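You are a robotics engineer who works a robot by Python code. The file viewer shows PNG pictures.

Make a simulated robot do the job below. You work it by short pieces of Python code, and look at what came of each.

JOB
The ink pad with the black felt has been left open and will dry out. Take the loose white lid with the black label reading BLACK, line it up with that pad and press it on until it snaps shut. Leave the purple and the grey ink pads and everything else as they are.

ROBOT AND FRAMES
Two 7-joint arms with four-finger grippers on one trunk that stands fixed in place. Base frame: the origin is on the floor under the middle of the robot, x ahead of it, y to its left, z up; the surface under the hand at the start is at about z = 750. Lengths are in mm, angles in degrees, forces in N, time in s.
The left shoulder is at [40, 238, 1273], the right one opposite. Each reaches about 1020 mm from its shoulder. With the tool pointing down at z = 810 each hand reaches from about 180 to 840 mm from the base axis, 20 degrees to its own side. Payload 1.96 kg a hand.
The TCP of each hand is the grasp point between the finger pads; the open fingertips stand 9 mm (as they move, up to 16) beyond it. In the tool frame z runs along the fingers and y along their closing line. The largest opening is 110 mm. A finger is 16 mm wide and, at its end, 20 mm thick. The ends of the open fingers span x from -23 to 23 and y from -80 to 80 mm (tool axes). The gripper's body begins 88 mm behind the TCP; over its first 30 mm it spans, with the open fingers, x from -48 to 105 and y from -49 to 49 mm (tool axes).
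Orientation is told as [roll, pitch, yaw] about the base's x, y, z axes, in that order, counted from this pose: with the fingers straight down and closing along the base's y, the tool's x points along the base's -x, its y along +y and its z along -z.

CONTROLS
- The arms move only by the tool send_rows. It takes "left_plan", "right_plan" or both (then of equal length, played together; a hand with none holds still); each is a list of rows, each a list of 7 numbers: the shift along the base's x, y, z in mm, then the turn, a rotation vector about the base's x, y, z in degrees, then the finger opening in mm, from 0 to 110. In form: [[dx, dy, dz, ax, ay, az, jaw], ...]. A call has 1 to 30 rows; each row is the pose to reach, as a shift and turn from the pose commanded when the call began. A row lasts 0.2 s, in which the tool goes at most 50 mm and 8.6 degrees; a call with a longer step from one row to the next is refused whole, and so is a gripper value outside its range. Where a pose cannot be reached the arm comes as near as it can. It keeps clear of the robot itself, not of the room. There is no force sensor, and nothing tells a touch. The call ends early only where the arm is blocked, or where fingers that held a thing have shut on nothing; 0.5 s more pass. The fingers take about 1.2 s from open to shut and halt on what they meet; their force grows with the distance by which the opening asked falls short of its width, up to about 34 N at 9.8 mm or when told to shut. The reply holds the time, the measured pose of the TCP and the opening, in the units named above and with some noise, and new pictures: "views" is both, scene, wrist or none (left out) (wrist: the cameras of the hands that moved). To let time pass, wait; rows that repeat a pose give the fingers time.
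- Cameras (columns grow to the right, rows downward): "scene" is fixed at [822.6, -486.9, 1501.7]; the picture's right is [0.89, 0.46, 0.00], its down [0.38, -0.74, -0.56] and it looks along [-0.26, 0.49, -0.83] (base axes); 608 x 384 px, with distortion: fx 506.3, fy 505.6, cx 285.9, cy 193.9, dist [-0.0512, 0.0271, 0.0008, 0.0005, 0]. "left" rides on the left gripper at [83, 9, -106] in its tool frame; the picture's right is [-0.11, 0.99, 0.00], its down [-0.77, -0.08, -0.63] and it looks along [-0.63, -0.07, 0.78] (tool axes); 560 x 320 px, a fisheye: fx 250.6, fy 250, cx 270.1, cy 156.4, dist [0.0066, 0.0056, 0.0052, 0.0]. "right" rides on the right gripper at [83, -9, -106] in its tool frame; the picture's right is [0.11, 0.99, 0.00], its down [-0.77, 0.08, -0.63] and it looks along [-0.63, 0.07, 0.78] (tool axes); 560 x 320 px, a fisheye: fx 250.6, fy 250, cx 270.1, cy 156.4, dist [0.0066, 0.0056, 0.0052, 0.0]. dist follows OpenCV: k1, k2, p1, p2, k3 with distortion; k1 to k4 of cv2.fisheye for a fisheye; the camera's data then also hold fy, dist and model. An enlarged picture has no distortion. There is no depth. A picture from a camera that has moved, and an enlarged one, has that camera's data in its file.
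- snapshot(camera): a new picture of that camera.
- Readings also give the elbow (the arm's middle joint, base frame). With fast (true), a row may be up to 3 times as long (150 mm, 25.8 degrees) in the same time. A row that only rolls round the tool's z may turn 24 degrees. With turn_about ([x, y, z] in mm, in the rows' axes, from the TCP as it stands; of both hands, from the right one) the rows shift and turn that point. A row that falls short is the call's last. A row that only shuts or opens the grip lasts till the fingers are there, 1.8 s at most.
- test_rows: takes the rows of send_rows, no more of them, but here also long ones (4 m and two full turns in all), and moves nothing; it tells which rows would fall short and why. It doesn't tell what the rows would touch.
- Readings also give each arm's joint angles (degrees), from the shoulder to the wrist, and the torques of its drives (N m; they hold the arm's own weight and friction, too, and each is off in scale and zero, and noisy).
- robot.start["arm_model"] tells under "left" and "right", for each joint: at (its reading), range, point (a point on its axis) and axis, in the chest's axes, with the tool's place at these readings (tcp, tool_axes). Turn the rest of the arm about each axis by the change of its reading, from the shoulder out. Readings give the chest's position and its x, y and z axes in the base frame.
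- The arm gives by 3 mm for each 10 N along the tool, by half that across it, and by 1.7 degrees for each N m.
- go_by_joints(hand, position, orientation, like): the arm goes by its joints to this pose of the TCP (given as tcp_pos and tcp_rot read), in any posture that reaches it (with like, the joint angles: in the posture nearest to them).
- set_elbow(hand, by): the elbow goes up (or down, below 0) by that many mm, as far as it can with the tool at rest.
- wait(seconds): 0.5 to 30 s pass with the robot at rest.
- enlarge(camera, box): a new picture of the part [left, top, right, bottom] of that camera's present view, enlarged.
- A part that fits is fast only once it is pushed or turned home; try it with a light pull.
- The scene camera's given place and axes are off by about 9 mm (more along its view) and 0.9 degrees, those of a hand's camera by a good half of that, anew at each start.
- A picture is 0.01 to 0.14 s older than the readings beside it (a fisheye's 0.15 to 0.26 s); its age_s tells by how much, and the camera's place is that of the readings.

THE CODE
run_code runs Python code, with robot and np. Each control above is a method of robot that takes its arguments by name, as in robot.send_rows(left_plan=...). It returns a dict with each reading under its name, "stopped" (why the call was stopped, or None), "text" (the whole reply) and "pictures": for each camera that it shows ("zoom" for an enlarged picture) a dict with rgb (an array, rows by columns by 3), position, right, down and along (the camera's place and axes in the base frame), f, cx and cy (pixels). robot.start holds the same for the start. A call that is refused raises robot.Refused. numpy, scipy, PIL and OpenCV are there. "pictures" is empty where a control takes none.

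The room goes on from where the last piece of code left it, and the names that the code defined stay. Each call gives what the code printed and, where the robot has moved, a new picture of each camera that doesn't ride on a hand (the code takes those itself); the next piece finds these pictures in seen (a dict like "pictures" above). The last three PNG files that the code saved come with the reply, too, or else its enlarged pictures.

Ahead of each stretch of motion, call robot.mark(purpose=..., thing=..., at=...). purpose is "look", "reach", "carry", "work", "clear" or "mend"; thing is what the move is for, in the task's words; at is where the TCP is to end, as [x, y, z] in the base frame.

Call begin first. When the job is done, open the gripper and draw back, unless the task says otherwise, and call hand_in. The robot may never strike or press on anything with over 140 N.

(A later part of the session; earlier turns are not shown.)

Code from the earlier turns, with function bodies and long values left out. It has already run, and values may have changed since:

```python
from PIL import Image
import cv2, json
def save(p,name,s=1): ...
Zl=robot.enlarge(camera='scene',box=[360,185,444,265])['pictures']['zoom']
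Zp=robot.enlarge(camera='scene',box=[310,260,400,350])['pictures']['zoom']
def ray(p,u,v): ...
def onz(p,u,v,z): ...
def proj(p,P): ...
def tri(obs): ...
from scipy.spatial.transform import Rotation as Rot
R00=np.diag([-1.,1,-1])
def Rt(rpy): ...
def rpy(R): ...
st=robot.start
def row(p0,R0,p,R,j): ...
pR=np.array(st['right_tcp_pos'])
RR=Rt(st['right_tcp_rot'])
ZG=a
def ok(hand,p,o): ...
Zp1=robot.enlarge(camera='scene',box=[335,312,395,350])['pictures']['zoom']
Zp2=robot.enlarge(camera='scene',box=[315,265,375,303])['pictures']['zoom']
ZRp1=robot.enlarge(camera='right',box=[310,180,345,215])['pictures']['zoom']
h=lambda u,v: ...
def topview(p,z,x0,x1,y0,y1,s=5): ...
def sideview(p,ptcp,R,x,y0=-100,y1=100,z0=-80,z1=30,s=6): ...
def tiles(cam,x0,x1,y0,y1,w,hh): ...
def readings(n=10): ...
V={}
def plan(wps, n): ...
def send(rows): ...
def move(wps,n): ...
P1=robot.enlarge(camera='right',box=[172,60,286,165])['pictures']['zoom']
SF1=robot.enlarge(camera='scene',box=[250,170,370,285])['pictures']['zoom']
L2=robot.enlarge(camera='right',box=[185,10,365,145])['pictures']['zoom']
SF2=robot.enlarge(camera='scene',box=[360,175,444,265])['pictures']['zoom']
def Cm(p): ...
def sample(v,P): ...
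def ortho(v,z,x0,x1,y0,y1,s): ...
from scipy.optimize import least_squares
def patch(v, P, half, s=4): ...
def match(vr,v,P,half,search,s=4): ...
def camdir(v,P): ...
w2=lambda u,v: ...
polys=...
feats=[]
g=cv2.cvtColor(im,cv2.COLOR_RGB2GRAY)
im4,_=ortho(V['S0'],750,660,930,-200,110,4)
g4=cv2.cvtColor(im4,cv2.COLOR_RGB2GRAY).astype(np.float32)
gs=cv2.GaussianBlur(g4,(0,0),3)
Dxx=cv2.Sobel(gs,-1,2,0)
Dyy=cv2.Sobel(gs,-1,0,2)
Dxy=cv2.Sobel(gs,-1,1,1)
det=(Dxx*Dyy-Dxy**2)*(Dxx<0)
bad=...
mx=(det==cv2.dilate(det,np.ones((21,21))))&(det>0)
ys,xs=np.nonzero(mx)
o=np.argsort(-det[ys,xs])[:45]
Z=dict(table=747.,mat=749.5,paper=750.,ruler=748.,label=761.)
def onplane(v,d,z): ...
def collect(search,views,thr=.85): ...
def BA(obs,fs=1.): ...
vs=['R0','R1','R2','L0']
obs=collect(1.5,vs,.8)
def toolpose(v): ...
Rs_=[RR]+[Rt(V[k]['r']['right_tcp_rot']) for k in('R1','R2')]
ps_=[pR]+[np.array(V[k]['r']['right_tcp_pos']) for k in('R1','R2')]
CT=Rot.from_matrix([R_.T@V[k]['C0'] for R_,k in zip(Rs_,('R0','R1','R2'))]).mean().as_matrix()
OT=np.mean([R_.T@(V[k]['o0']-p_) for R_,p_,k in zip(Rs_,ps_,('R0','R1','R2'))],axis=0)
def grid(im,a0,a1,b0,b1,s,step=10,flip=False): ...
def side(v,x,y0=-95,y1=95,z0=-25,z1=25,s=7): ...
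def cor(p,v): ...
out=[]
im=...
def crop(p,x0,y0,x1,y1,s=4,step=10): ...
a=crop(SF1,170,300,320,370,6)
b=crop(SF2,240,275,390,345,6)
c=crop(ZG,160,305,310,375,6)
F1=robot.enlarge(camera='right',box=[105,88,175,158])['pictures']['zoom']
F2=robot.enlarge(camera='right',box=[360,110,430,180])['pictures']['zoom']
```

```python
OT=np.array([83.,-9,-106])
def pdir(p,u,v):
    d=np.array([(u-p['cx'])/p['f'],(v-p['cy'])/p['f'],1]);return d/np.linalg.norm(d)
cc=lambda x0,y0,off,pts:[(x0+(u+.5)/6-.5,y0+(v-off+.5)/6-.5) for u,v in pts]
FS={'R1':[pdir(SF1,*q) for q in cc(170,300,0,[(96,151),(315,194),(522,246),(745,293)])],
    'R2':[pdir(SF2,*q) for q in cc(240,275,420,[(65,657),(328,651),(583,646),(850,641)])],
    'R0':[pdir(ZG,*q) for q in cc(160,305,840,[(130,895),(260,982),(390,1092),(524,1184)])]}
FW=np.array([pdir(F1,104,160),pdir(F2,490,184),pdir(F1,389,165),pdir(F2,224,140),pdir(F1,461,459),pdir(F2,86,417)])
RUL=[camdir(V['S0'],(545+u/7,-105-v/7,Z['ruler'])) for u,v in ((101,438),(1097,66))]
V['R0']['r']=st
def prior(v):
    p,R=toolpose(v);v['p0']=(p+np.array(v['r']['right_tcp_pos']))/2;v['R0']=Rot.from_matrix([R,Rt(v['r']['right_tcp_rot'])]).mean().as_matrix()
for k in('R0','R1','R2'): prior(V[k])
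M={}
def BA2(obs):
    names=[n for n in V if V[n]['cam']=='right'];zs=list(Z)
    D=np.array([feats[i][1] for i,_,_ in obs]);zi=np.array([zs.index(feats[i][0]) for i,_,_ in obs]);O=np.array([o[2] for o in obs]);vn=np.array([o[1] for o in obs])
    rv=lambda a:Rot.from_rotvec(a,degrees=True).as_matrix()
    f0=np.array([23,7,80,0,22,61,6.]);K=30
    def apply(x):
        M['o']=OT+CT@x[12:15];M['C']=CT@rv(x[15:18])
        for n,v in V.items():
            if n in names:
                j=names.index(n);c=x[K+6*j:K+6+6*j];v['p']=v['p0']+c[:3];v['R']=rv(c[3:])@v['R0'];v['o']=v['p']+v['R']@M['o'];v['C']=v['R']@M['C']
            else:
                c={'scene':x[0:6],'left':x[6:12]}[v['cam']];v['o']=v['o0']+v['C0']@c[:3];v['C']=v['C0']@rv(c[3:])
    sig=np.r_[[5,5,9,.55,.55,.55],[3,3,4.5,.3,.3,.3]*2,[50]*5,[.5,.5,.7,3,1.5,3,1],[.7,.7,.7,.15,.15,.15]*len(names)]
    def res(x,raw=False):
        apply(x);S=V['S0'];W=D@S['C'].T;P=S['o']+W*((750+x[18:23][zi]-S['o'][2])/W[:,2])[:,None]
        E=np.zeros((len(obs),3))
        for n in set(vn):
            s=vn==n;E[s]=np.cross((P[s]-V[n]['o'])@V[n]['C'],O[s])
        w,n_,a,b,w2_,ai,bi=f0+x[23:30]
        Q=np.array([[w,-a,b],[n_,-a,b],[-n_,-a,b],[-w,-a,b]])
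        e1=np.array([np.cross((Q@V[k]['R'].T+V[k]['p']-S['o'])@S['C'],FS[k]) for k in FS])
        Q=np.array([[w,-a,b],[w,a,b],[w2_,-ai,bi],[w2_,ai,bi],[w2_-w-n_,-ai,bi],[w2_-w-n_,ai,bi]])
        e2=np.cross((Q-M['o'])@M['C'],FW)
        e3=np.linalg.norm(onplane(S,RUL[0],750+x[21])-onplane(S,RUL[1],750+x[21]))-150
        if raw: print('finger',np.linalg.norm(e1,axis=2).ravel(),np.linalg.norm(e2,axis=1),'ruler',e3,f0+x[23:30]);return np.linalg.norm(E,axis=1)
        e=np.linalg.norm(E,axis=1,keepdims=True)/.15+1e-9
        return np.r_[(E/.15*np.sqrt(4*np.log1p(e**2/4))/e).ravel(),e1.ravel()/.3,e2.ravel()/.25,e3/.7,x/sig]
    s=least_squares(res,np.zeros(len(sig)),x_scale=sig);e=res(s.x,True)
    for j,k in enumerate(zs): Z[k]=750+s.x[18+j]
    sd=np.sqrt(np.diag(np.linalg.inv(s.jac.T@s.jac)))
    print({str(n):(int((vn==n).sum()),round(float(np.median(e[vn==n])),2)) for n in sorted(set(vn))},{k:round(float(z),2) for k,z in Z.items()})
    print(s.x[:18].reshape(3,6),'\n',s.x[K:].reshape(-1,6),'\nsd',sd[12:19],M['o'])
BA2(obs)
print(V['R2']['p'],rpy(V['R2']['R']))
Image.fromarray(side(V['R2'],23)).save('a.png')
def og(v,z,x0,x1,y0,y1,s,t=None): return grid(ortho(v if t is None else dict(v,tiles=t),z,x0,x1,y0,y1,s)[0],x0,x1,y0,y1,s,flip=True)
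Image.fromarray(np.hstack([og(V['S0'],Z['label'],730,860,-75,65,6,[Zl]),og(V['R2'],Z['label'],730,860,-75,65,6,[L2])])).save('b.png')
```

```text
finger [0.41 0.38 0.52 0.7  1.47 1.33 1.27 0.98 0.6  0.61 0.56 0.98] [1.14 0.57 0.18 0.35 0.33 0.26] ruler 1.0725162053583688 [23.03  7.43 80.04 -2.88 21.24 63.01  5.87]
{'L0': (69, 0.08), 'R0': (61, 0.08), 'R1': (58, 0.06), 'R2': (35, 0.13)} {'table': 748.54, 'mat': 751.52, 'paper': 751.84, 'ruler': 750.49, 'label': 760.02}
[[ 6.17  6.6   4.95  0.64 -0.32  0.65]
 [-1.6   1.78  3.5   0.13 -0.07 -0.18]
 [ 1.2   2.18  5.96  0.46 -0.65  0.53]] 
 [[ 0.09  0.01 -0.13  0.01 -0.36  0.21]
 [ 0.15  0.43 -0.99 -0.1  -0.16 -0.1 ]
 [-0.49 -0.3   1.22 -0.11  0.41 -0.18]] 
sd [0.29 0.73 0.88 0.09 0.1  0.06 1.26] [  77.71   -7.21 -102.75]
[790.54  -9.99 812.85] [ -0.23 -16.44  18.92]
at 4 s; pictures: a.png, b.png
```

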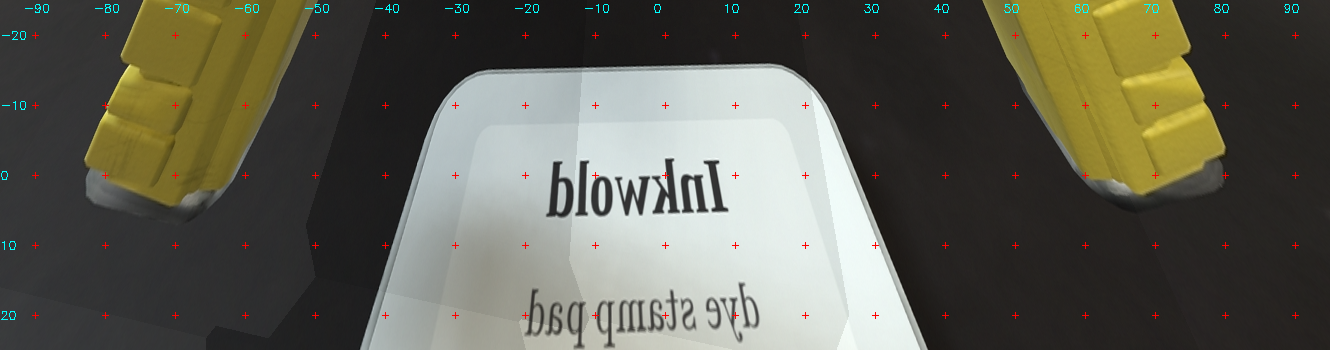

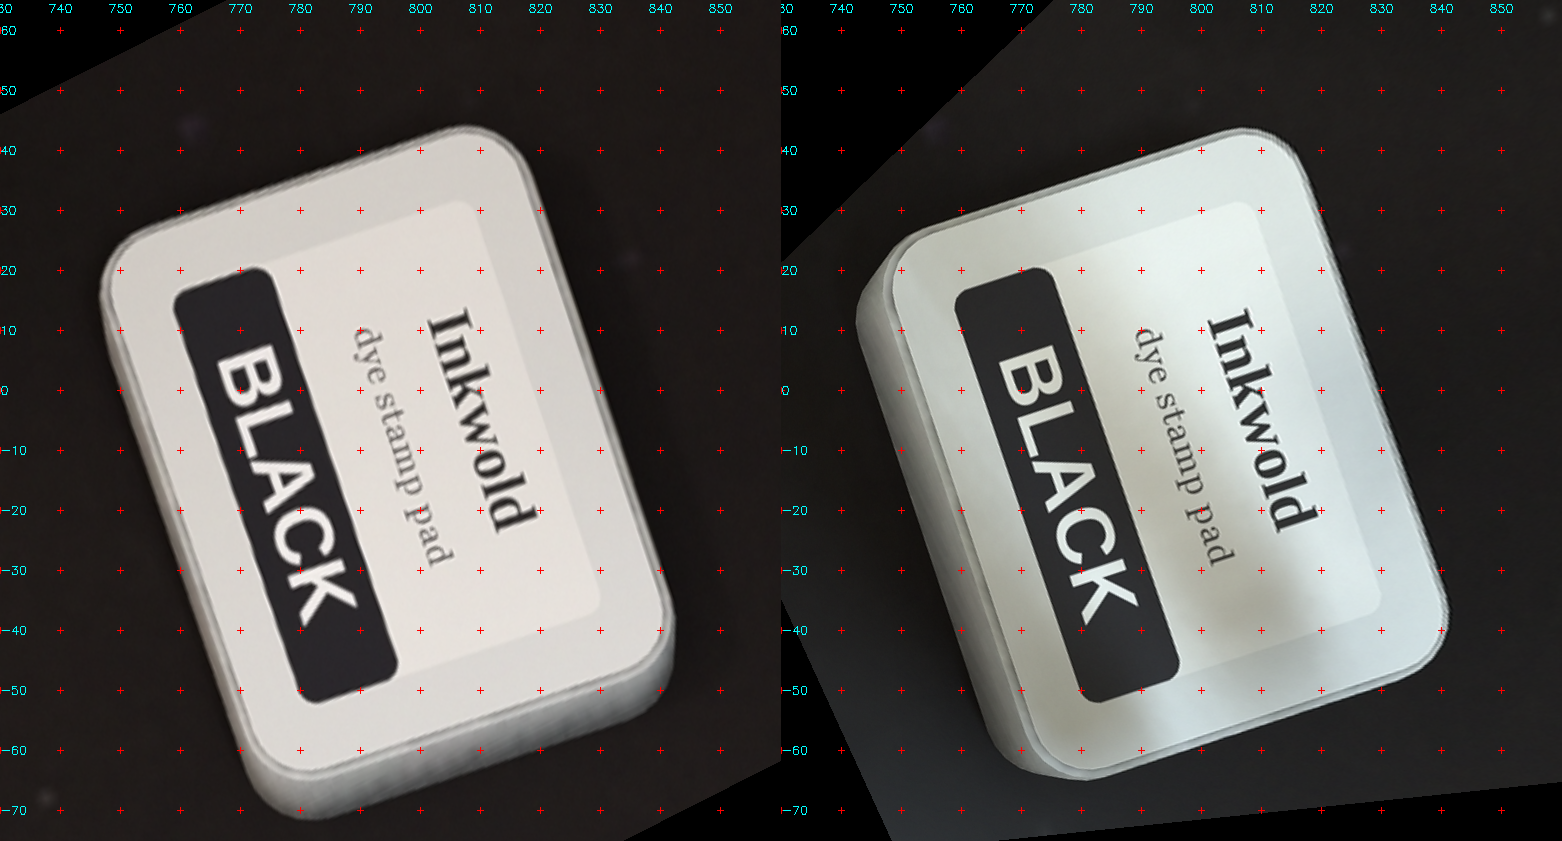

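```python
import inspect
def BA3(obs,sp=2.,sr=.4,quiet=False):
    names=[n for n in V if V[n]['cam']=='right'];zs=list(Z)
    D=np.array([feats[i][1] for i,_,_ in obs]);zi=np.array([zs.index(feats[i][0]) for i,_,_ in obs]);O=np.array([o[2] for o in obs]);vn=np.array([o[1] for o in obs])
    rv=lambda a:Rot.from_rotvec(a,degrees=True).as_matrix()
    f0=np.array([23,7,80,0,22,61,6.]);K=30
    def apply(x):
        M['o']=OT+CT@x[12:15];M['C']=CT@rv(x[15:18])
        for n,v in V.items():
            if n in names:
                j=names.index(n);c=x[K+6*j:K+6+6*j];v['p']=v['p0']+c[:3];v['R']=rv(c[3:])@v['R0'];v['o']=v['p']+v['R']@M['o'];v['C']=v['R']@M['C']
            else:
                c={'scene':x[0:6],'left':x[6:12]}[v['cam']];v['o']=v['o0']+v['C0']@c[:3];v['C']=v['C0']@rv(c[3:])
    sig=np.r_[[5,5,9,.55,.55,.55],[3,3,4.5,.4,.4,.4]*2,[50]*5,[.5,.5,.7,3,1.5,3,1],[sp,sp,sp,sr,sr,sr]*len(names)]
    def res(x,raw=False):
        apply(x);S=V['S0'];W=D@S['C'].T;P=S['o']+W*((750+x[18:23][zi]-S['o'][2])/W[:,2])[:,None]
        E=np.zeros((len(obs),3))
        for n in set(vn):
            s=vn==n;E[s]=np.cross((P[s]-V[n]['o'])@V[n]['C'],O[s])
        w,n_,a,b,w2_,ai,bi=f0+x[23:30]
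        Q=np.array([[w,-a,b],[n_,-a,b],[-n_,-a,b],[-w,-a,b]])
        e1=np.array([np.cross((Q@V[k]['R'].T+V[k]['p']-S['o'])@S['C'],FS[k]) for k in FS])
        Q=np.array([[w,-a,b],[w,a,b],[w2_,-ai,bi],[w2_,ai,bi],[w2_-w-n_,-ai,bi],[w2_-w-n_,ai,bi]])
        e2=np.cross((Q-M['o'])@M['C'],FW)
        e3=np.linalg.norm(onplane(S,RUL[0],750+x[21])-onplane(S,RUL[1],750+x[21]))-150
        if raw: print('finger',np.linalg.norm(e1,axis=2).ravel(),np.linalg.norm(e2,axis=1),'ruler',e3,f0+x[23:30]);return np.linalg.norm(E,axis=1)
        e=np.linalg.norm(E,axis=1,keepdims=True)/.1+1e-9
        return np.r_[(E/.1*np.sqrt(4*np.log1p(e**2/4))/e).ravel(),e1.ravel()/.3,e2.ravel()/.35,e3/.7,x/sig]
    s=least_squares(res,np.zeros(len(sig)),x_scale=sig);e=res(s.x,True)
    for j,k in enumerate(zs): Z[k]=750+s.x[18+j]
    sd=np.sqrt(np.diag(np.linalg.inv(s.jac.T@s.jac)))
    print({str(n):(int((vn==n).sum()),round(float(np.median(e[vn==n])),2)) for n in sorted(set(vn))},{k:round(float(z),2) for k,z in Z.items()})
    print(s.x[:18].reshape(3,6),'\n',s.x[K:].reshape(-1,6),'\nsd',sd[12:19],M['o'])
BA3(obs);obs=collect(1.5,vs,.8);BA3(obs)
print(V['R2']['p'],rpy(V['R2']['R']))
def Rz(a): return Rot.from_euler('z',a,degrees=True).as_matrix()
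def local(v,t,c,R,z=0,hu=50,hv=60,s=7,g=True):
    U,W=np.meshgrid(np.arange(-hu*s,hu*s+1)/s,np.arange(hv*s,-hv*s-1,-1)/s)
    im=sample(v if t is None else dict(v,tiles=t),np.dstack([U,W,np.full(U.shape,z)])@R.T+c)[0]
    return grid(im,-hu,hu,-hv,hv,s,flip=True) if g else im
lc=np.array([794.3,-10.3,Z['label']]);ly=18.5
Image.fromarray(np.hstack([local(V['S0'],[Zl],lc,Rz(ly)),local(V['R2'],[L2],lc,Rz(ly))])).save('a.png')
pc=np.array([781,-171,Z['mat']]);py=46.5
Image.fromarray(np.hstack([local(V['S0'],[Zp],pc,Rz(py),14),local(V['R1'],[P1],pc,Rz(py),14)])).save('b.png')
```

```text
finger [0.58 0.45 0.64 0.7  1.35 1.29 1.21 0.99 0.43 0.68 0.46 0.92] [1.7  0.88 0.26 0.49 0.48 0.34] ruler 0.45210089028350353 [22.84  7.4  79.85 -2.92 21.56 62.55  5.84]
{'L0': (69, 0.07), 'R0': (61, 0.08), 'R1': (58, 0.05), 'R2': (35, 0.07)} {'table': 749.05, 'mat': 752.05, 'paper': 752.35, 'ruler': 751.02, 'label': 760.52}
[[ 5.56  5.65  8.27  0.6  -0.3   0.66]
 [-2.39  1.61  4.2   0.14 -0.08 -0.17]
 [ 0.9   2.02  6.65  0.58 -0.52  0.65]] 
 [[ 0.21  1.12 -0.28 -0.18 -0.49  0.22]
 [-0.42  0.81 -0.65 -0.25 -0.31 -0.12]
 [-1.64 -0.6   1.94 -0.16  0.17 -0.22]] 
sd [0.56 0.88 1.02 0.19 0.19 0.1  1.65] [  77.37   -7.48 -102.11]
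finger [0.58 0.43 0.63 0.68 1.33 1.28 1.2  0.98 0.43 0.67 0.46 0.91] [1.7  0.88 0.26 0.49 0.47 0.34] ruler 0.46631304154013264 [22.84  7.4  79.86 -2.91 21.56 62.56  5.84]
{'L0': (68, 0.07), 'R0': (61, 0.07), 'R1': (58, 0.04), 'R2': (35, 0.07)} {'table': 749.05, 'mat': 752.05, 'paper': 752.34, 'ruler': 751.0, 'label': 760.5}
[[ 5.56  5.69  8.21  0.61 -0.3   0.66]
 [-2.36  1.58  4.17  0.14 -0.08 -0.17]
 [ 0.9   2.02  6.63  0.57 -0.52  0.65]] 
 [[ 0.2   1.1  -0.26 -0.18 -0.49  0.22]
 [-0.43  0.81 -0.65 -0.25 -0.31 -0.12]
 [-1.61 -0.59  1.93 -0.16  0.17 -0.22]] 
sd [0.56 0.89 1.02 0.19 0.19 0.1  1.65] [  77.38   -7.48 -102.13]
[789.41 -10.29 813.55] [ -0.36 -16.65  18.92]
at 4 s; pictures: a.png, b.png
```

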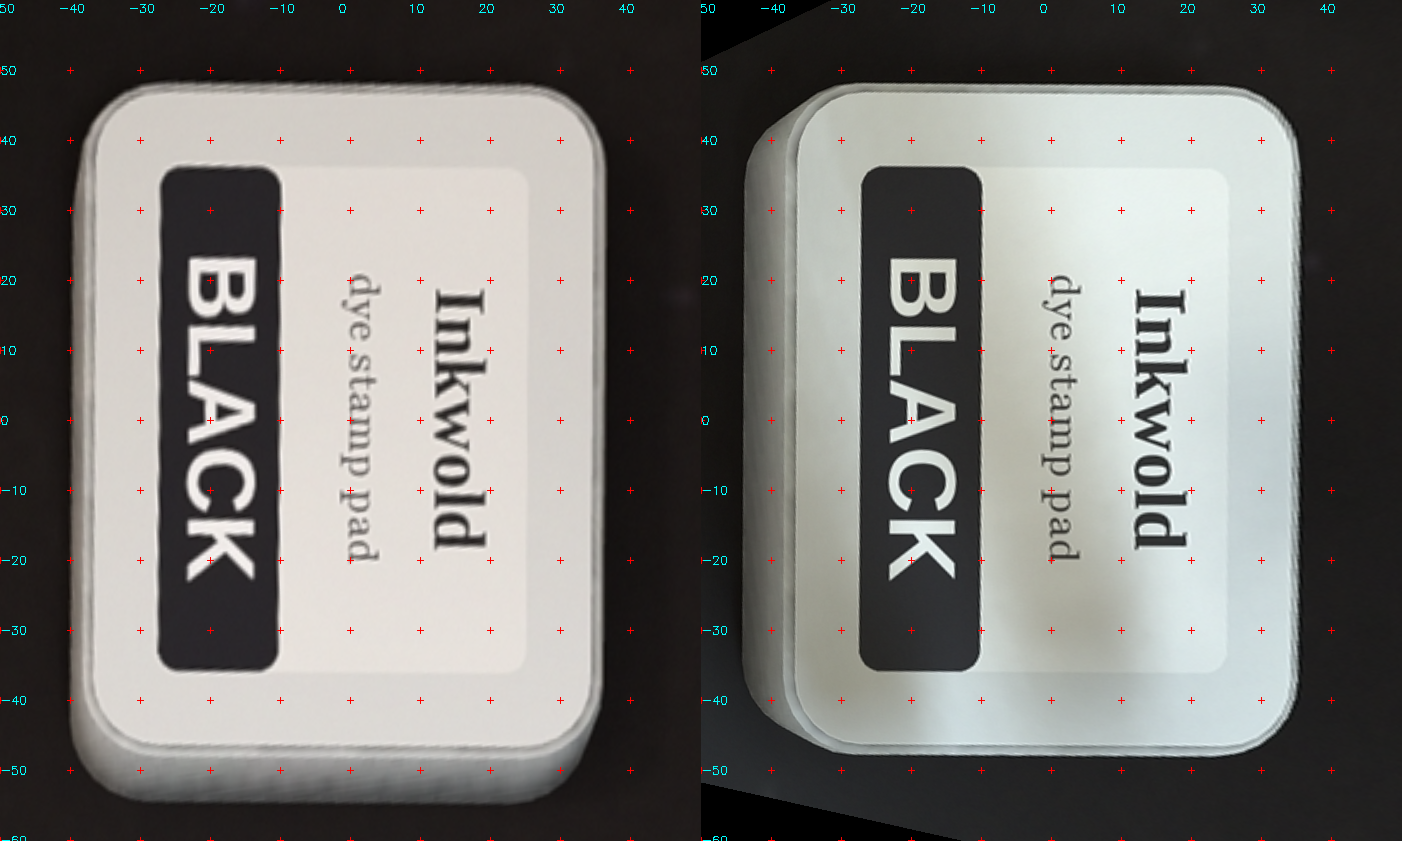

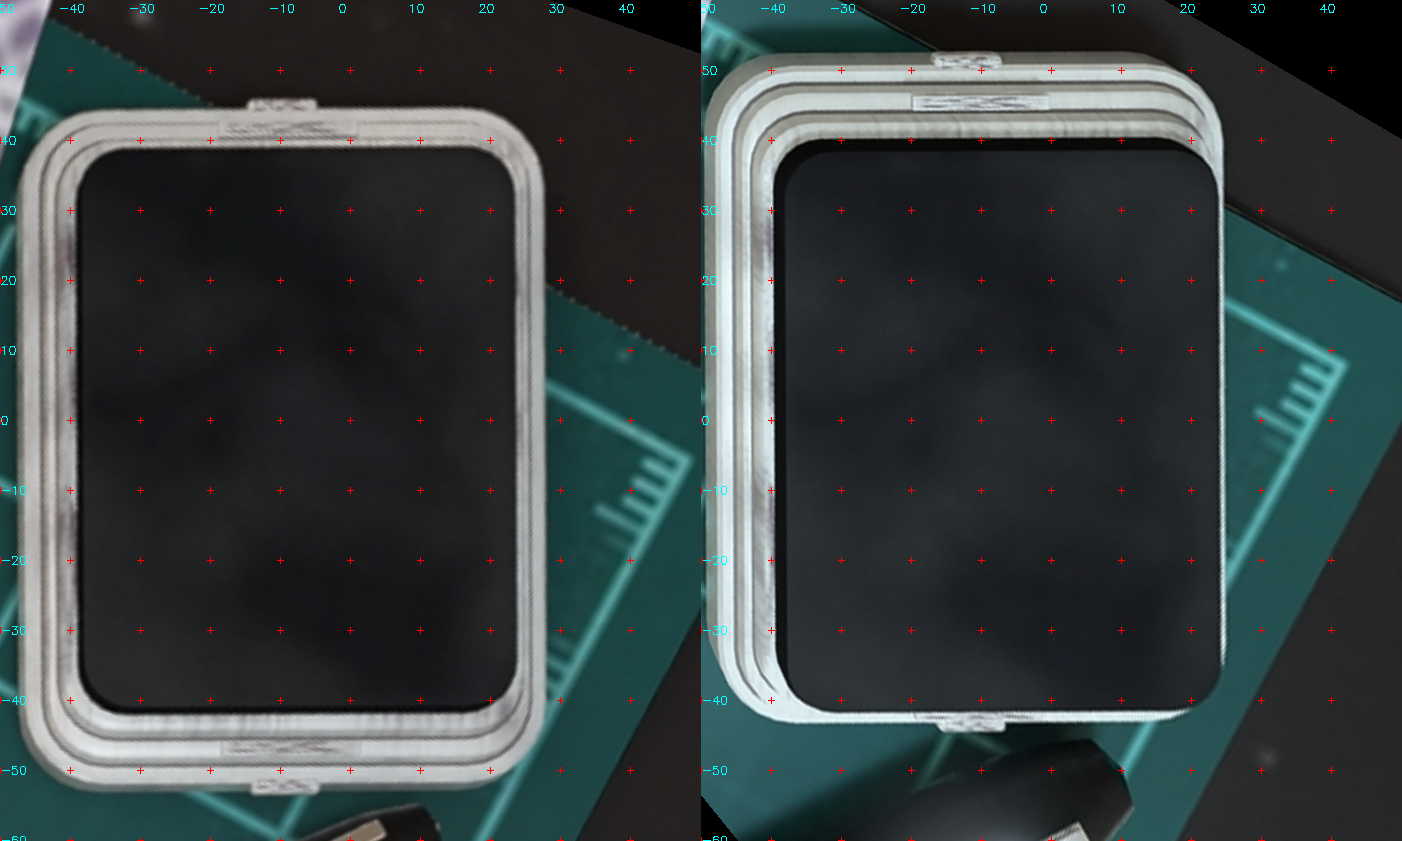

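```python
lc=np.array([793.6,-10.4,Z['label']]);ly=18.45
pc=np.array([777.0,-177.15,Z['mat']]);py=46.65
r=move([((799,-11,768.3),Rt((0.2,-16.3,18.55)),104)],6)
if r and not r['stopped']:
    r=send([[0,0,0,0,0,0,80]])
    G1=robot.snapshot(camera='right')['pictures']['right'];save(G1,'a.png',2)
    SG=robot.enlarge(camera='scene',box=[365,215,435,275])['pictures']['zoom'];save(SG,'b.png',2)
    LG=robot.enlarge(camera='left',box=[180,150,280,225])['pictures']['zoom'];save(LG,'c.png',2)
```

```text
t 6.5 stopped None cmd [799.  -11.  768.3] [  0.2  -16.3   18.55] 
 meas [798.9, -9.6, 769.3] [0.2, -16.5, 18.5] 103.1 
 q [63.3, -5.4, -66.5, 24.9, 72.0, -70.7, 31.1] tau [32.39, -3.13, 2.9, 3.64, -0.1, 0.7, -0.19]
t 7.0 stopped None cmd [799.  -11.  768.3] [  0.2  -16.3   18.55] 
 meas [800.0, -8.4, 771.0] [0.2, -16.5, 18.5] 92.9 
 q [63.5, -5.8, -66.3, 24.0, 72.1, -70.3, 30.4] tau [31.81, -2.25, 2.32, 3.56, -0.31, 0.49, -0.07]
at 7 s; pictures: scene, a.png, b.png, c.png
```

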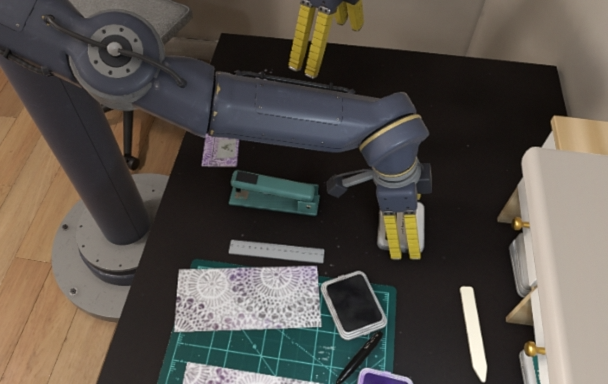

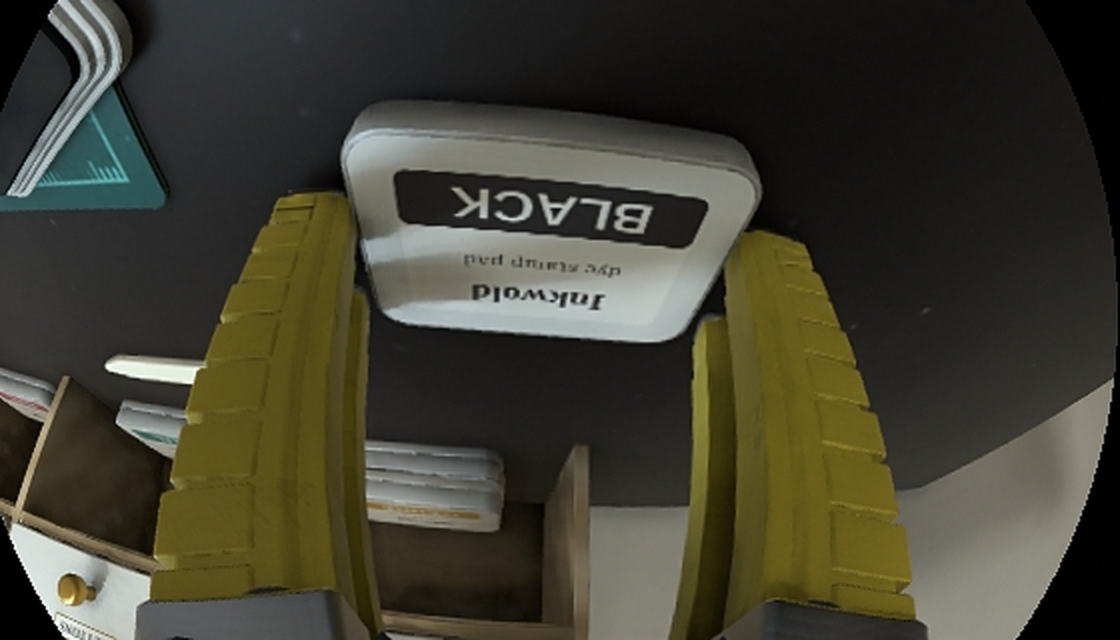

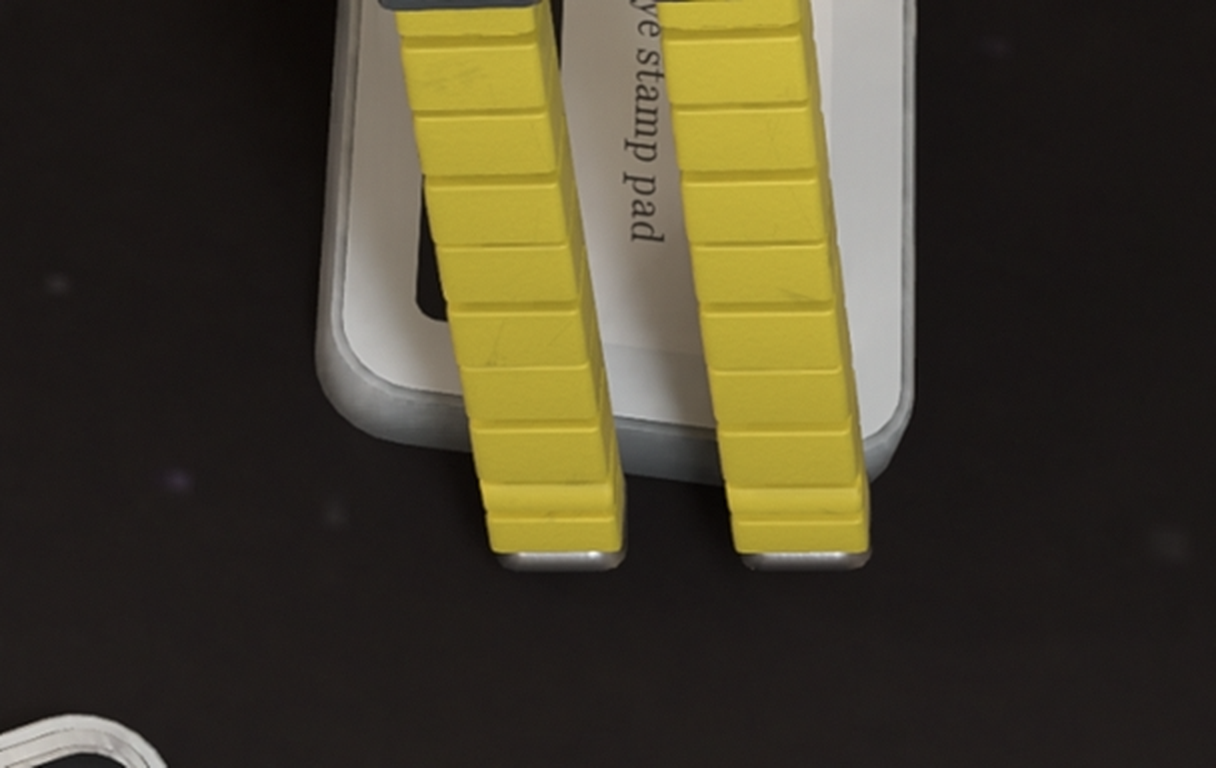

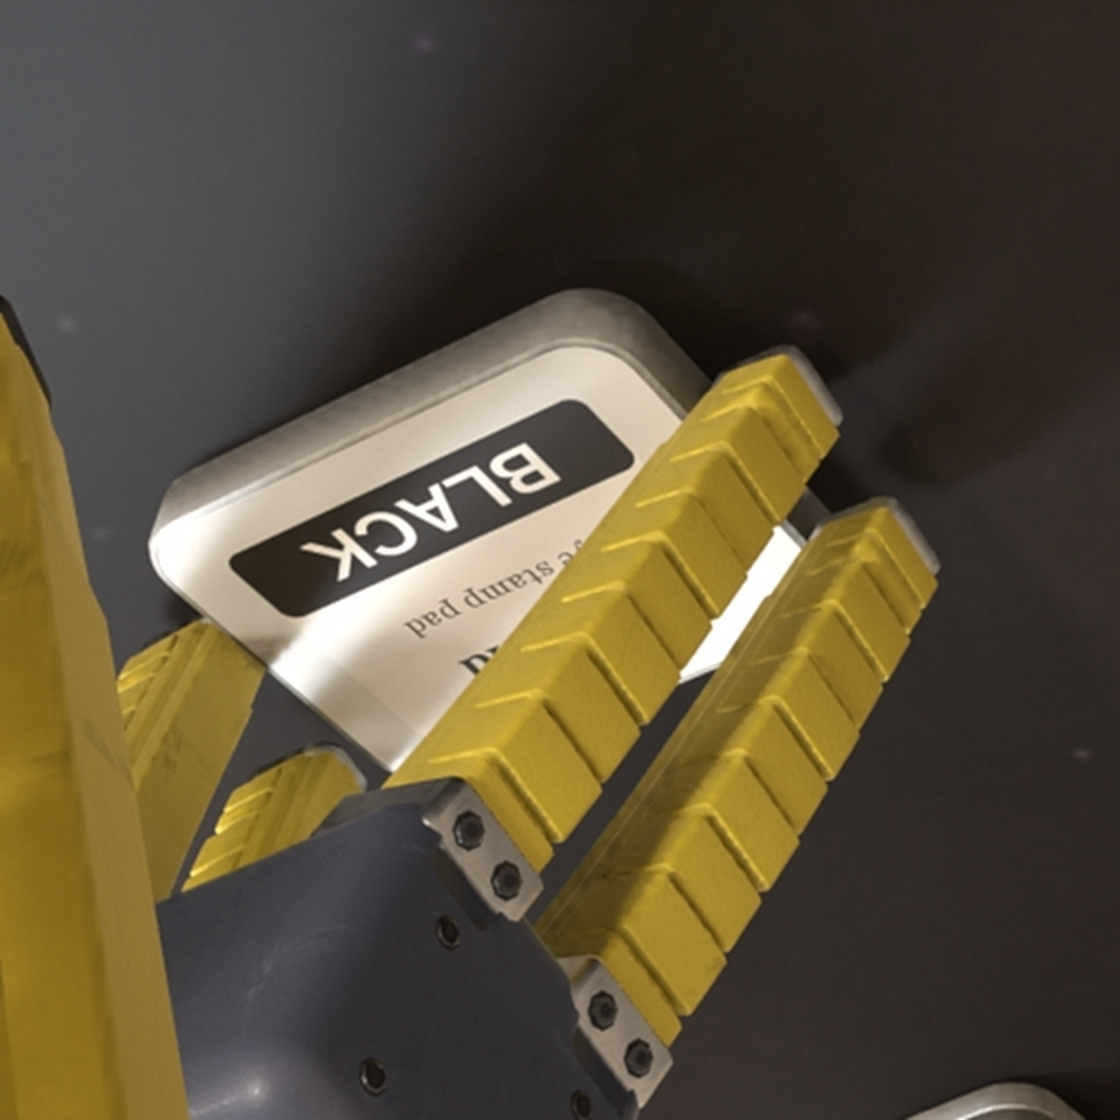

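```python
A1=robot.enlarge(camera='right',box=[125,70,215,160])['pictures']['zoom']
A2=robot.enlarge(camera='right',box=[325,85,415,175])['pictures']['zoom']
Image.fromarray(np.hstack([A1['rgb'],A2['rgb']])).resize((1680,840),Image.LANCZOS).save('a.png')
SL=8
REF=cv2.cvtColor(local(V['R2'],[L2],lc,Rz(ly),0,32,42,SL,False),cv2.COLOR_RGB2GRAY).astype(np.float32)
LP=[(u,v) for u in(-18,) for v in (-20,-10,0,10,20)]+[(16,v) for v in(-15,-8,0,8,16)]+[(2,v) for v in(-17,-6,6,17)]+[(-25,34),(-25,-34),(-11,34),(-11,-34)]
def hp(g): return cv2.GaussianBlur(g,(0,0),1.5)-cv2.GaussianBlur(g,(0,0),14)
def lidobs(v,t,c,R,search):
    g=hp(cv2.cvtColor(local(v,t,c,R,0,32+search,42+search,SL,False),cv2.COLOR_RGB2GRAY).astype(np.float32));ref=hp(REF);out=[];hf=4*SL;S_=search*SL
    for u,w in LP:
        i=(u+32)*SL;j=(42-w)*SL
        cc_=cv2.matchTemplate(g[j-hf:j+hf+1+2*S_,i-hf:i+hf+1+2*S_],ref[j-hf:j+hf+1,i-hf:i+hf+1],cv2.TM_CCOEFF_NORMED);_,mx,_,(a,b)=cv2.minMaxLoc(cc_)
        if mx<.8 or min(a,b)<1 or max(a,b)>2*S_-1: continue
        da=.5*(cc_[b,a-1]-cc_[b,a+1])/(cc_[b,a-1]-2*mx+cc_[b,a+1]);db=.5*(cc_[b-1,a]-cc_[b+1,a])/(cc_[b-1,a]-2*mx+cc_[b+1,a])
        P=c+R@[u+(a+da-S_)/SL,w-(b+db-S_)/SL,0];d=P-v['o'];out.append(((u,w,0),v['o'],d/np.linalg.norm(d)))
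    return out
def lidpose(vts,c,R,ss=(8,3,1,1)):
    for search in ss:
        ob=sum([lidobs(v,t,c,R,search) for v,t in vts],[])
        Q,O,D=[np.array(a,float) for a in zip(*ob)]
        f=lambda x:np.cross(Q@(Rot.from_rotvec(x[3:],degrees=True).as_matrix()@R).T+c+x[:3]-O,D).ravel()
        s=least_squares(f,np.zeros(6),loss='soft_l1',f_scale=.1);c=c+s.x[:3];R=Rot.from_rotvec(s.x[3:],degrees=True).as_matrix()@R
    print('n',len(ob),'rms',np.sqrt(np.mean(s.fun**2)*3));return c,R
eul=lambda R:Rot.from_matrix(R).as_euler('xyz',degrees=True)
LH=robot.enlarge(camera='right',box=[185,65,370,175])['pictures']['zoom']
pt=np.array([798.5,-9.3,771]);Rtt=Rt((0.1,-16.2,18.4))
ct,Rlt=lidpose([(M,[LH])],Rtt.T@(lc-pt),Rtt.T@Rz(ly))
print('lid in tool',ct,eul(R00@Rlt));print('lid world by reading',pt+Rtt@ct,eul(Rtt@Rlt))
LG=robot.enlarge(camera='left',box=[180,150,280,225])['pictures']['zoom']
SG=robot.enlarge(camera='scene',box=[365,195,435,265])['pictures']['zoom']
cw,Rw=lidpose([(V['L0'],[LG]),(V['S0'],[SG])],lc,Rz(ly));print('lid world',cw,eul(Rw))
Rtool=Rw@Rlt.T;print('tool',cw-Rtool@ct,rpy(Rtool))
vv=dict(M,tiles=[A1,A2]);Y,Zz=np.meshgrid(np.arange(-85,85,1/8),np.arange(-25,25,1/8))
Image.fromarray(np.vstack([grid(sample(vv,np.dstack([np.full(Y.shape,x),Y,Zz]))[0],-85,85,-25,25,8) for x in(21.5,-8.5)])).save('b.png')
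```

```text
n 18 rms 0.005867202088353934
lid in tool [ 8.99 -0.15  6.03] [-0.05 16.76 -0.36]
lid world by reading [791.95 -11.62 762.7 ] [ 0.15  0.56 18.09]
n 14 rms 0.0495068448505807
lid world [793.7   -9.35 760.74] [-0.   -0.25 18.51]
tool [800.12  -7.   769.14] [ -0.06 -17.01  18.87]
at 7 s; pictures: a.png, b.png
```

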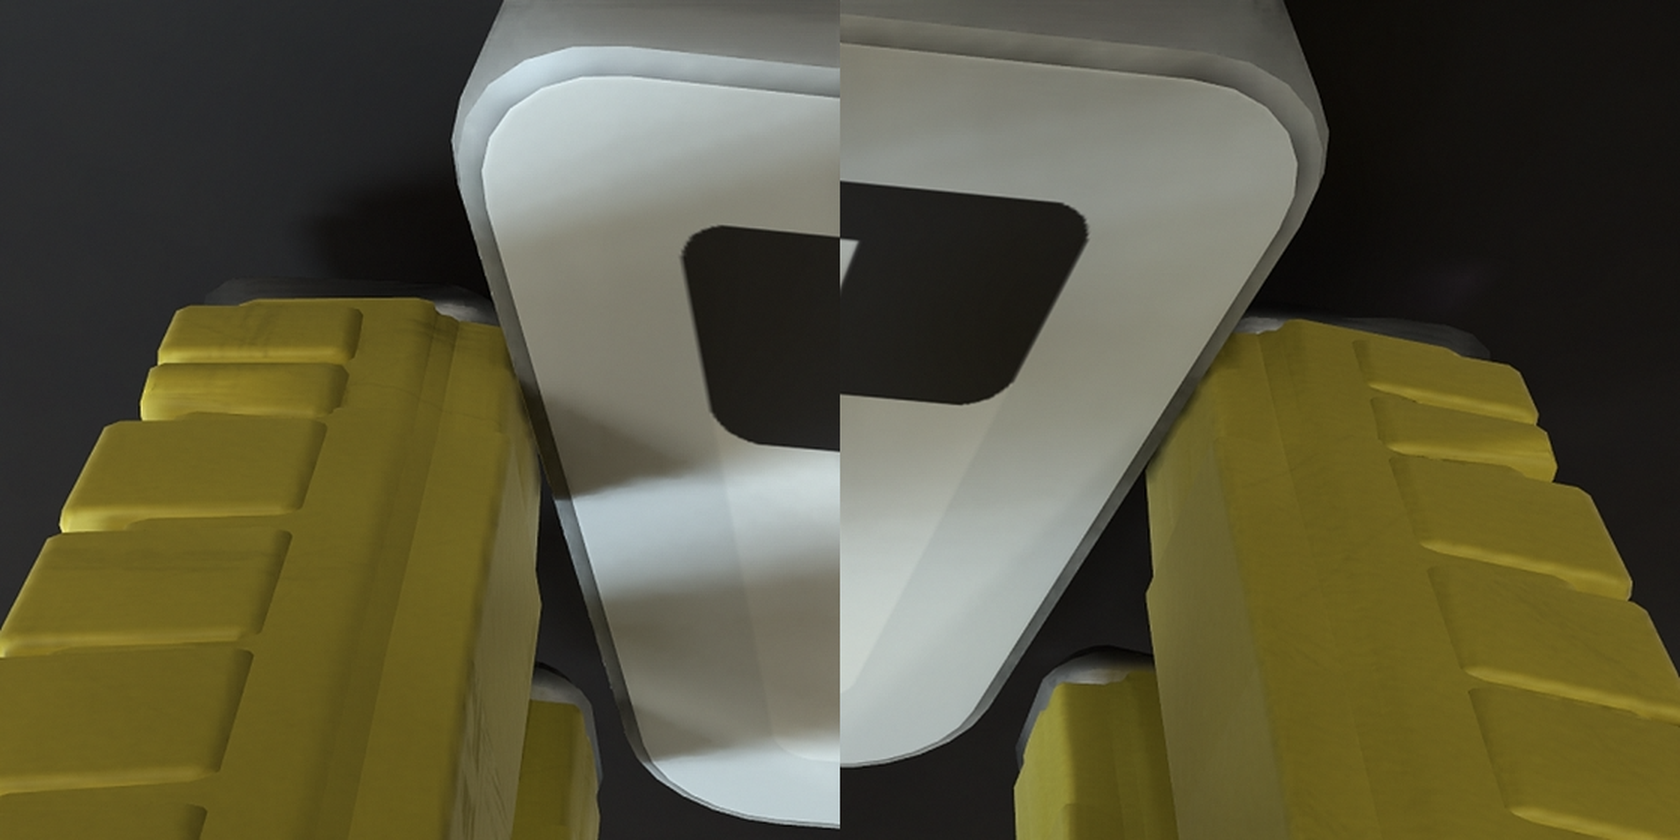

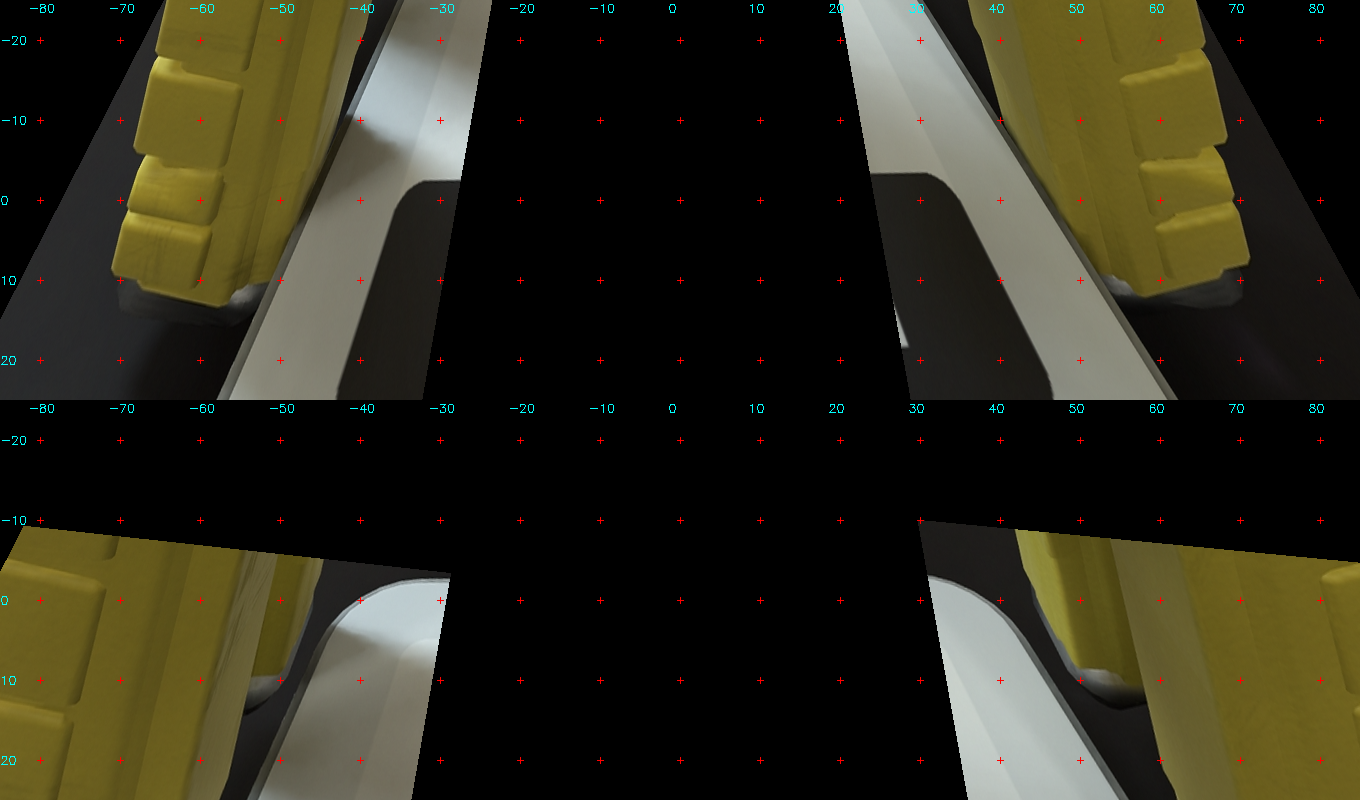

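```python
def tri2(obs_):
    X,e=tri([(cor(p,V[k]),u,v) for p,k,u,v in obs_]);return Rz(py).T@(X-pc),np.round(e,2)
print('clip end',tri2([(Zp1,'S0',*h(840,443)),(ZRp1,'R0',*h(583,795)),(P1,'R1',*h(310,915))]))
print('clip start',tri2([(Zp1,'S0',*h(610,718)),(ZRp1,'R0',*h(353,757)),(P1,'R1',*h(102,846))]))
print('catch corner',tri2([(Zp1,'S0',*h(494,393)),(ZRp1,'R0',*h(541,619))]))
print('catch corner2',tri2([(Zp2,'S0',*h(427,291)),(P1,'R1',*h(835,431))]))
def tool_for(hgt,du=0,dv=0):
    R=Rz(py)@Rlt.T;return pc+Rz(py)@[du,dv,hgt+11.5]-R@ct,R
p,R=tool_for(23);print(p,rpy(R))
off=np.array([0,2.5,.5])
robot.mark(purpose='carry',thing='white lid with the black label reading BLACK',at=[float(x) for x in tool_for(9)[0]])
r=move([((797,-19,795),Rt((0.1,-16.5,20)),80),((790,-100,810),Rt((0,-16.7,34)),80),(p-off,R,80)],12)
def look(name,r):
    V[name]=dict(cam='right',r=r,nolid=True,full=robot.snapshot(camera='right')['pictures']['right'],tiles=tiles('right',20,540,0,200,110,110))
    v=V[name];v['o0']=np.array(v['tiles'][0]['position'],float);v['C0']=Cm(v['tiles'][0]);prior(v)
    v['p']=v['p0'];v['R']=v['R0'];v['o']=v['p']+v['R']@M['o'];v['C']=v['R']@M['C']
    v['LH']=robot.enlarge(camera='right',box=[185,65,370,175])['pictures']['zoom']
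    v['W']=robot.enlarge(camera='right',box=[150,0,410,190])['pictures']['zoom']
    v['SG']=robot.enlarge(camera='scene',box=[312,255,402,350])['pictures']['zoom']
    return v
v=look('R3',r);save(v['full'],'a.png',2);save(v['SG'],'b.png',2)
```

```text
clip end (array([ 11.21, -56.81,  14.77]), array([0.3 , 0.3 , 0.09]))
clip start (array([-13.19, -69.84,  15.09]), array([0.17, 0.12, 0.25]))
catch corner (array([-10.11, -43.66,   9.53]), array([0.08, 0.08]))
catch corner2 (array([-10.15,  45.55,   9.49]), array([0.03, 0.03]))
[ 781.57 -172.02  794.91] [ -0.06 -16.76  47.01]
t 9.9 stopped None cmd [ 781.57 -174.52  794.41] [ -0.06 -16.76  47.01] 
 meas [781.9, -174.9, 794.0] [0.0, -17.0, 47.1] 92.3 
 q [59.4, 17.5, -61.2, 48.8, 85.9, -80.5, -0.1] tau [31.83, 2.73, 5.84, 4.03, -0.06, 0.64, -0.15]
at 10 s; pictures: scene, a.png, b.png
```

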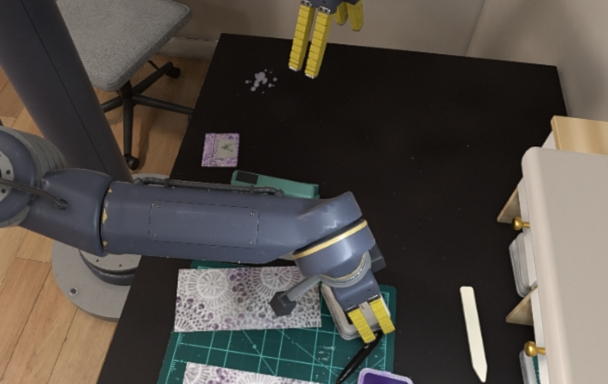

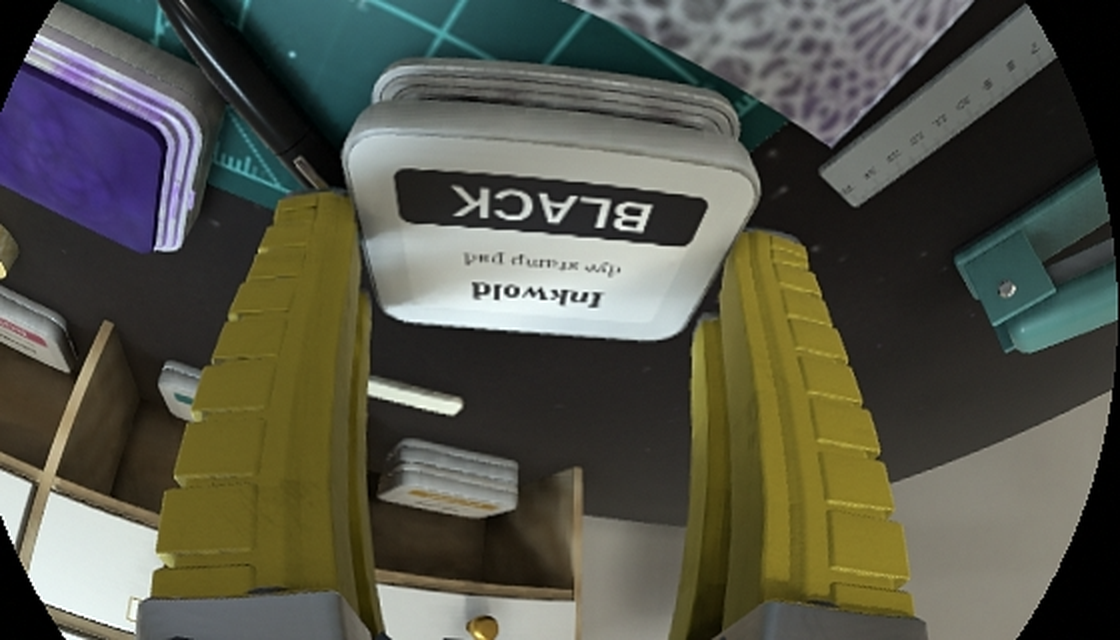

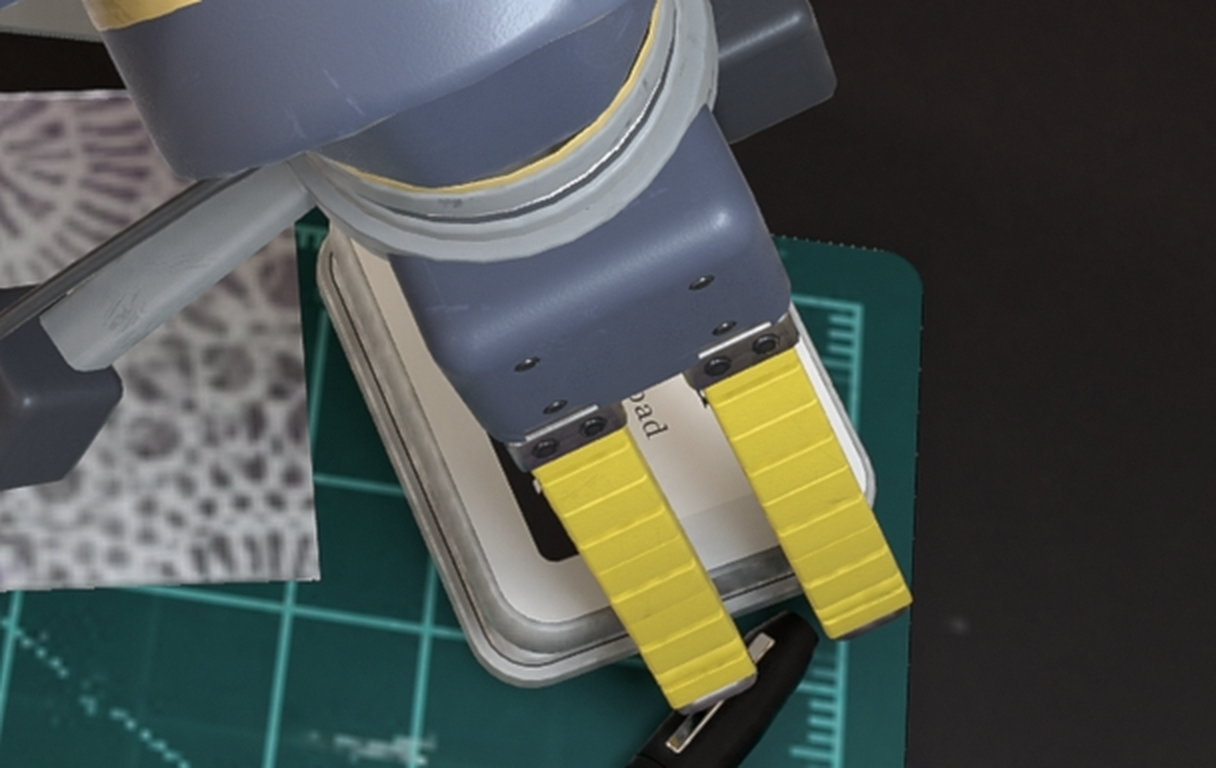

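```python
S0v=V['S0']
def polyw(k,pl):
    S_=dict(o=S0v['o0'],C=S0v['C0']);return np.array([onplane(S0v,camdir(S_,(*w2(u,v),750)),Z[k])[:2] for u,v in pl])
imr,_=ortho(V['R1'],Z['mat'],620,880,-300,-80,4);gr=cv2.cvtColor(imr,cv2.COLOR_RGB2GRAY)
LF=[]
for k,pl,n in [('paper',[(165,392),(230,356),(288,457),(225,490)],50),('mat',[(260,492),(310,468),(375,472),(360,520),(270,530)],25),('mat',[(258,385),(266,400),(320,455),(304,460)],6),('mat',[(420,420),(430,420),(445,470),(410,480)],8),('mat',[(378,325),(398,320),(405,358),(392,358)],5),('ruler',[(150,345),(228,314),(231,322),(153,352)],12)]:
    w=polyw(k,pl);m=np.zeros(gr.shape,np.uint8);cv2.fillPoly(m,[np.int32(np.c_[(w[:,0]-620)*4,(-80-w[:,1])*4])],255)
    g_=cv2.goodFeaturesToTrack(gr,n,.02,20,mask=m,blockSize=9)
    if g_ is not None: LF+=[np.array([620+a/4,-80-b/4,Z[k]]) for a,b in g_[:,0]]
LF+=[onplane(S0v,d,Z[k]) for k,d in feats if k=='table']
def locate(v):
    for search in (6,2,1):
        ob=[]
        for P in LF:
            m=match(V['R1'],v,P,4,search)
            if m and m[1]>.88: ob.append((P,camdir(v,m[0])))
        P,D=[np.array(a) for a in zip(*ob)]
        f=lambda x:np.cross((P-v['o']-x[:3])@(Rot.from_rotvec(x[3:],degrees=True).as_matrix()@v['C']),D).ravel()
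        s=least_squares(f,np.zeros(6),loss='soft_l1',f_scale=.05);v['o']=v['o']+s.x[:3];v['C']=Rot.from_rotvec(s.x[3:],degrees=True).as_matrix()@v['C']
    v['R']=v['C']@M['C'].T;v['p']=v['o']-v['R']@M['o']
    print('located n',len(ob),'med',np.median(np.linalg.norm(s.fun.reshape(-1,3),axis=1)),v['p'],rpy(v['R']))
def rrect(hu,hv,r,z,n=8):
    pts=[]
    for k,(su,sv) in enumerate(((1,1),(-1,1),(-1,-1),(1,-1))):
        for a in np.radians(np.linspace(0,90,n)+90*k): pts.append((su*(hu-r)+r*np.cos(a),sv*(hv-r)+r*np.sin(a),z))
    return np.array(pts)
def overlay(p,v,items,s=2):
    im=cv2.resize(p['rgb'],None,fx=s,fy=s,interpolation=cv2.INTER_CUBIC)
    for P,col in items:
        uv=(proj(cor(p,v),P)+.5)*s-.5;cv2.polylines(im,[np.int32(np.round(uv*16))],True,col,1,cv2.LINE_AA,4)
    return im
def state(v):
    global ct,Rlt
    locate(v);ct,Rlt=lidpose([(M,[v['LH']])],ct,Rlt);print('lid in tool',ct,eul(R00@Rlt))
    v['cw']=v['p']+v['R']@ct;v['Rw']=v['R']@Rlt
    print('lid bottom in pad frame',Rz(py).T@(v['cw']+v['Rw']@[0,0,-11.5]-pc),eul(Rz(py).T@v['Rw']))
state(v)
padm=lambda:[(rrect(*a)@Rz(py).T+pc,(255,0,0)) for a in ((37.25,48.1,11,0),(34.7,45.55,8.5,9.5),(30.9,40.1,6,14))]
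lidm=lambda v:[(rrect(*a)@v['Rw'].T+v['cw'],(0,255,0)) for a in ((37.25,48.1,11,-11.5),(35.6,46.4,9.5,0))]
E3=robot.enlarge(camera='right',box=[165,15,390,110])['pictures']['zoom']
Image.fromarray(overlay(E3,v,padm()+lidm(v),3)[350:1300]).save('a.png')
Image.fromarray(overlay(v['SG'],S0v,padm()+lidm(v),3)[:,350:1450]).save('b.png')
Image.fromarray(overlay(P1,V['R1'],padm(),2)).save('c.png')
```

```text
located n 65 med 0.07889130340500977 [ 782.37 -171.78  793.37] [ -0.2  -17.41  47.23]
n 18 rms 0.006891902517618831
lid in tool [ 8.98 -0.12  6.8 ] [-0.12 16.94 -0.38]
lid bottom in pad frame [ 1.15 -0.47 20.65] [-0.2  -0.48  0.16]
at 10 s; pictures: a.png, b.png, c.png
```

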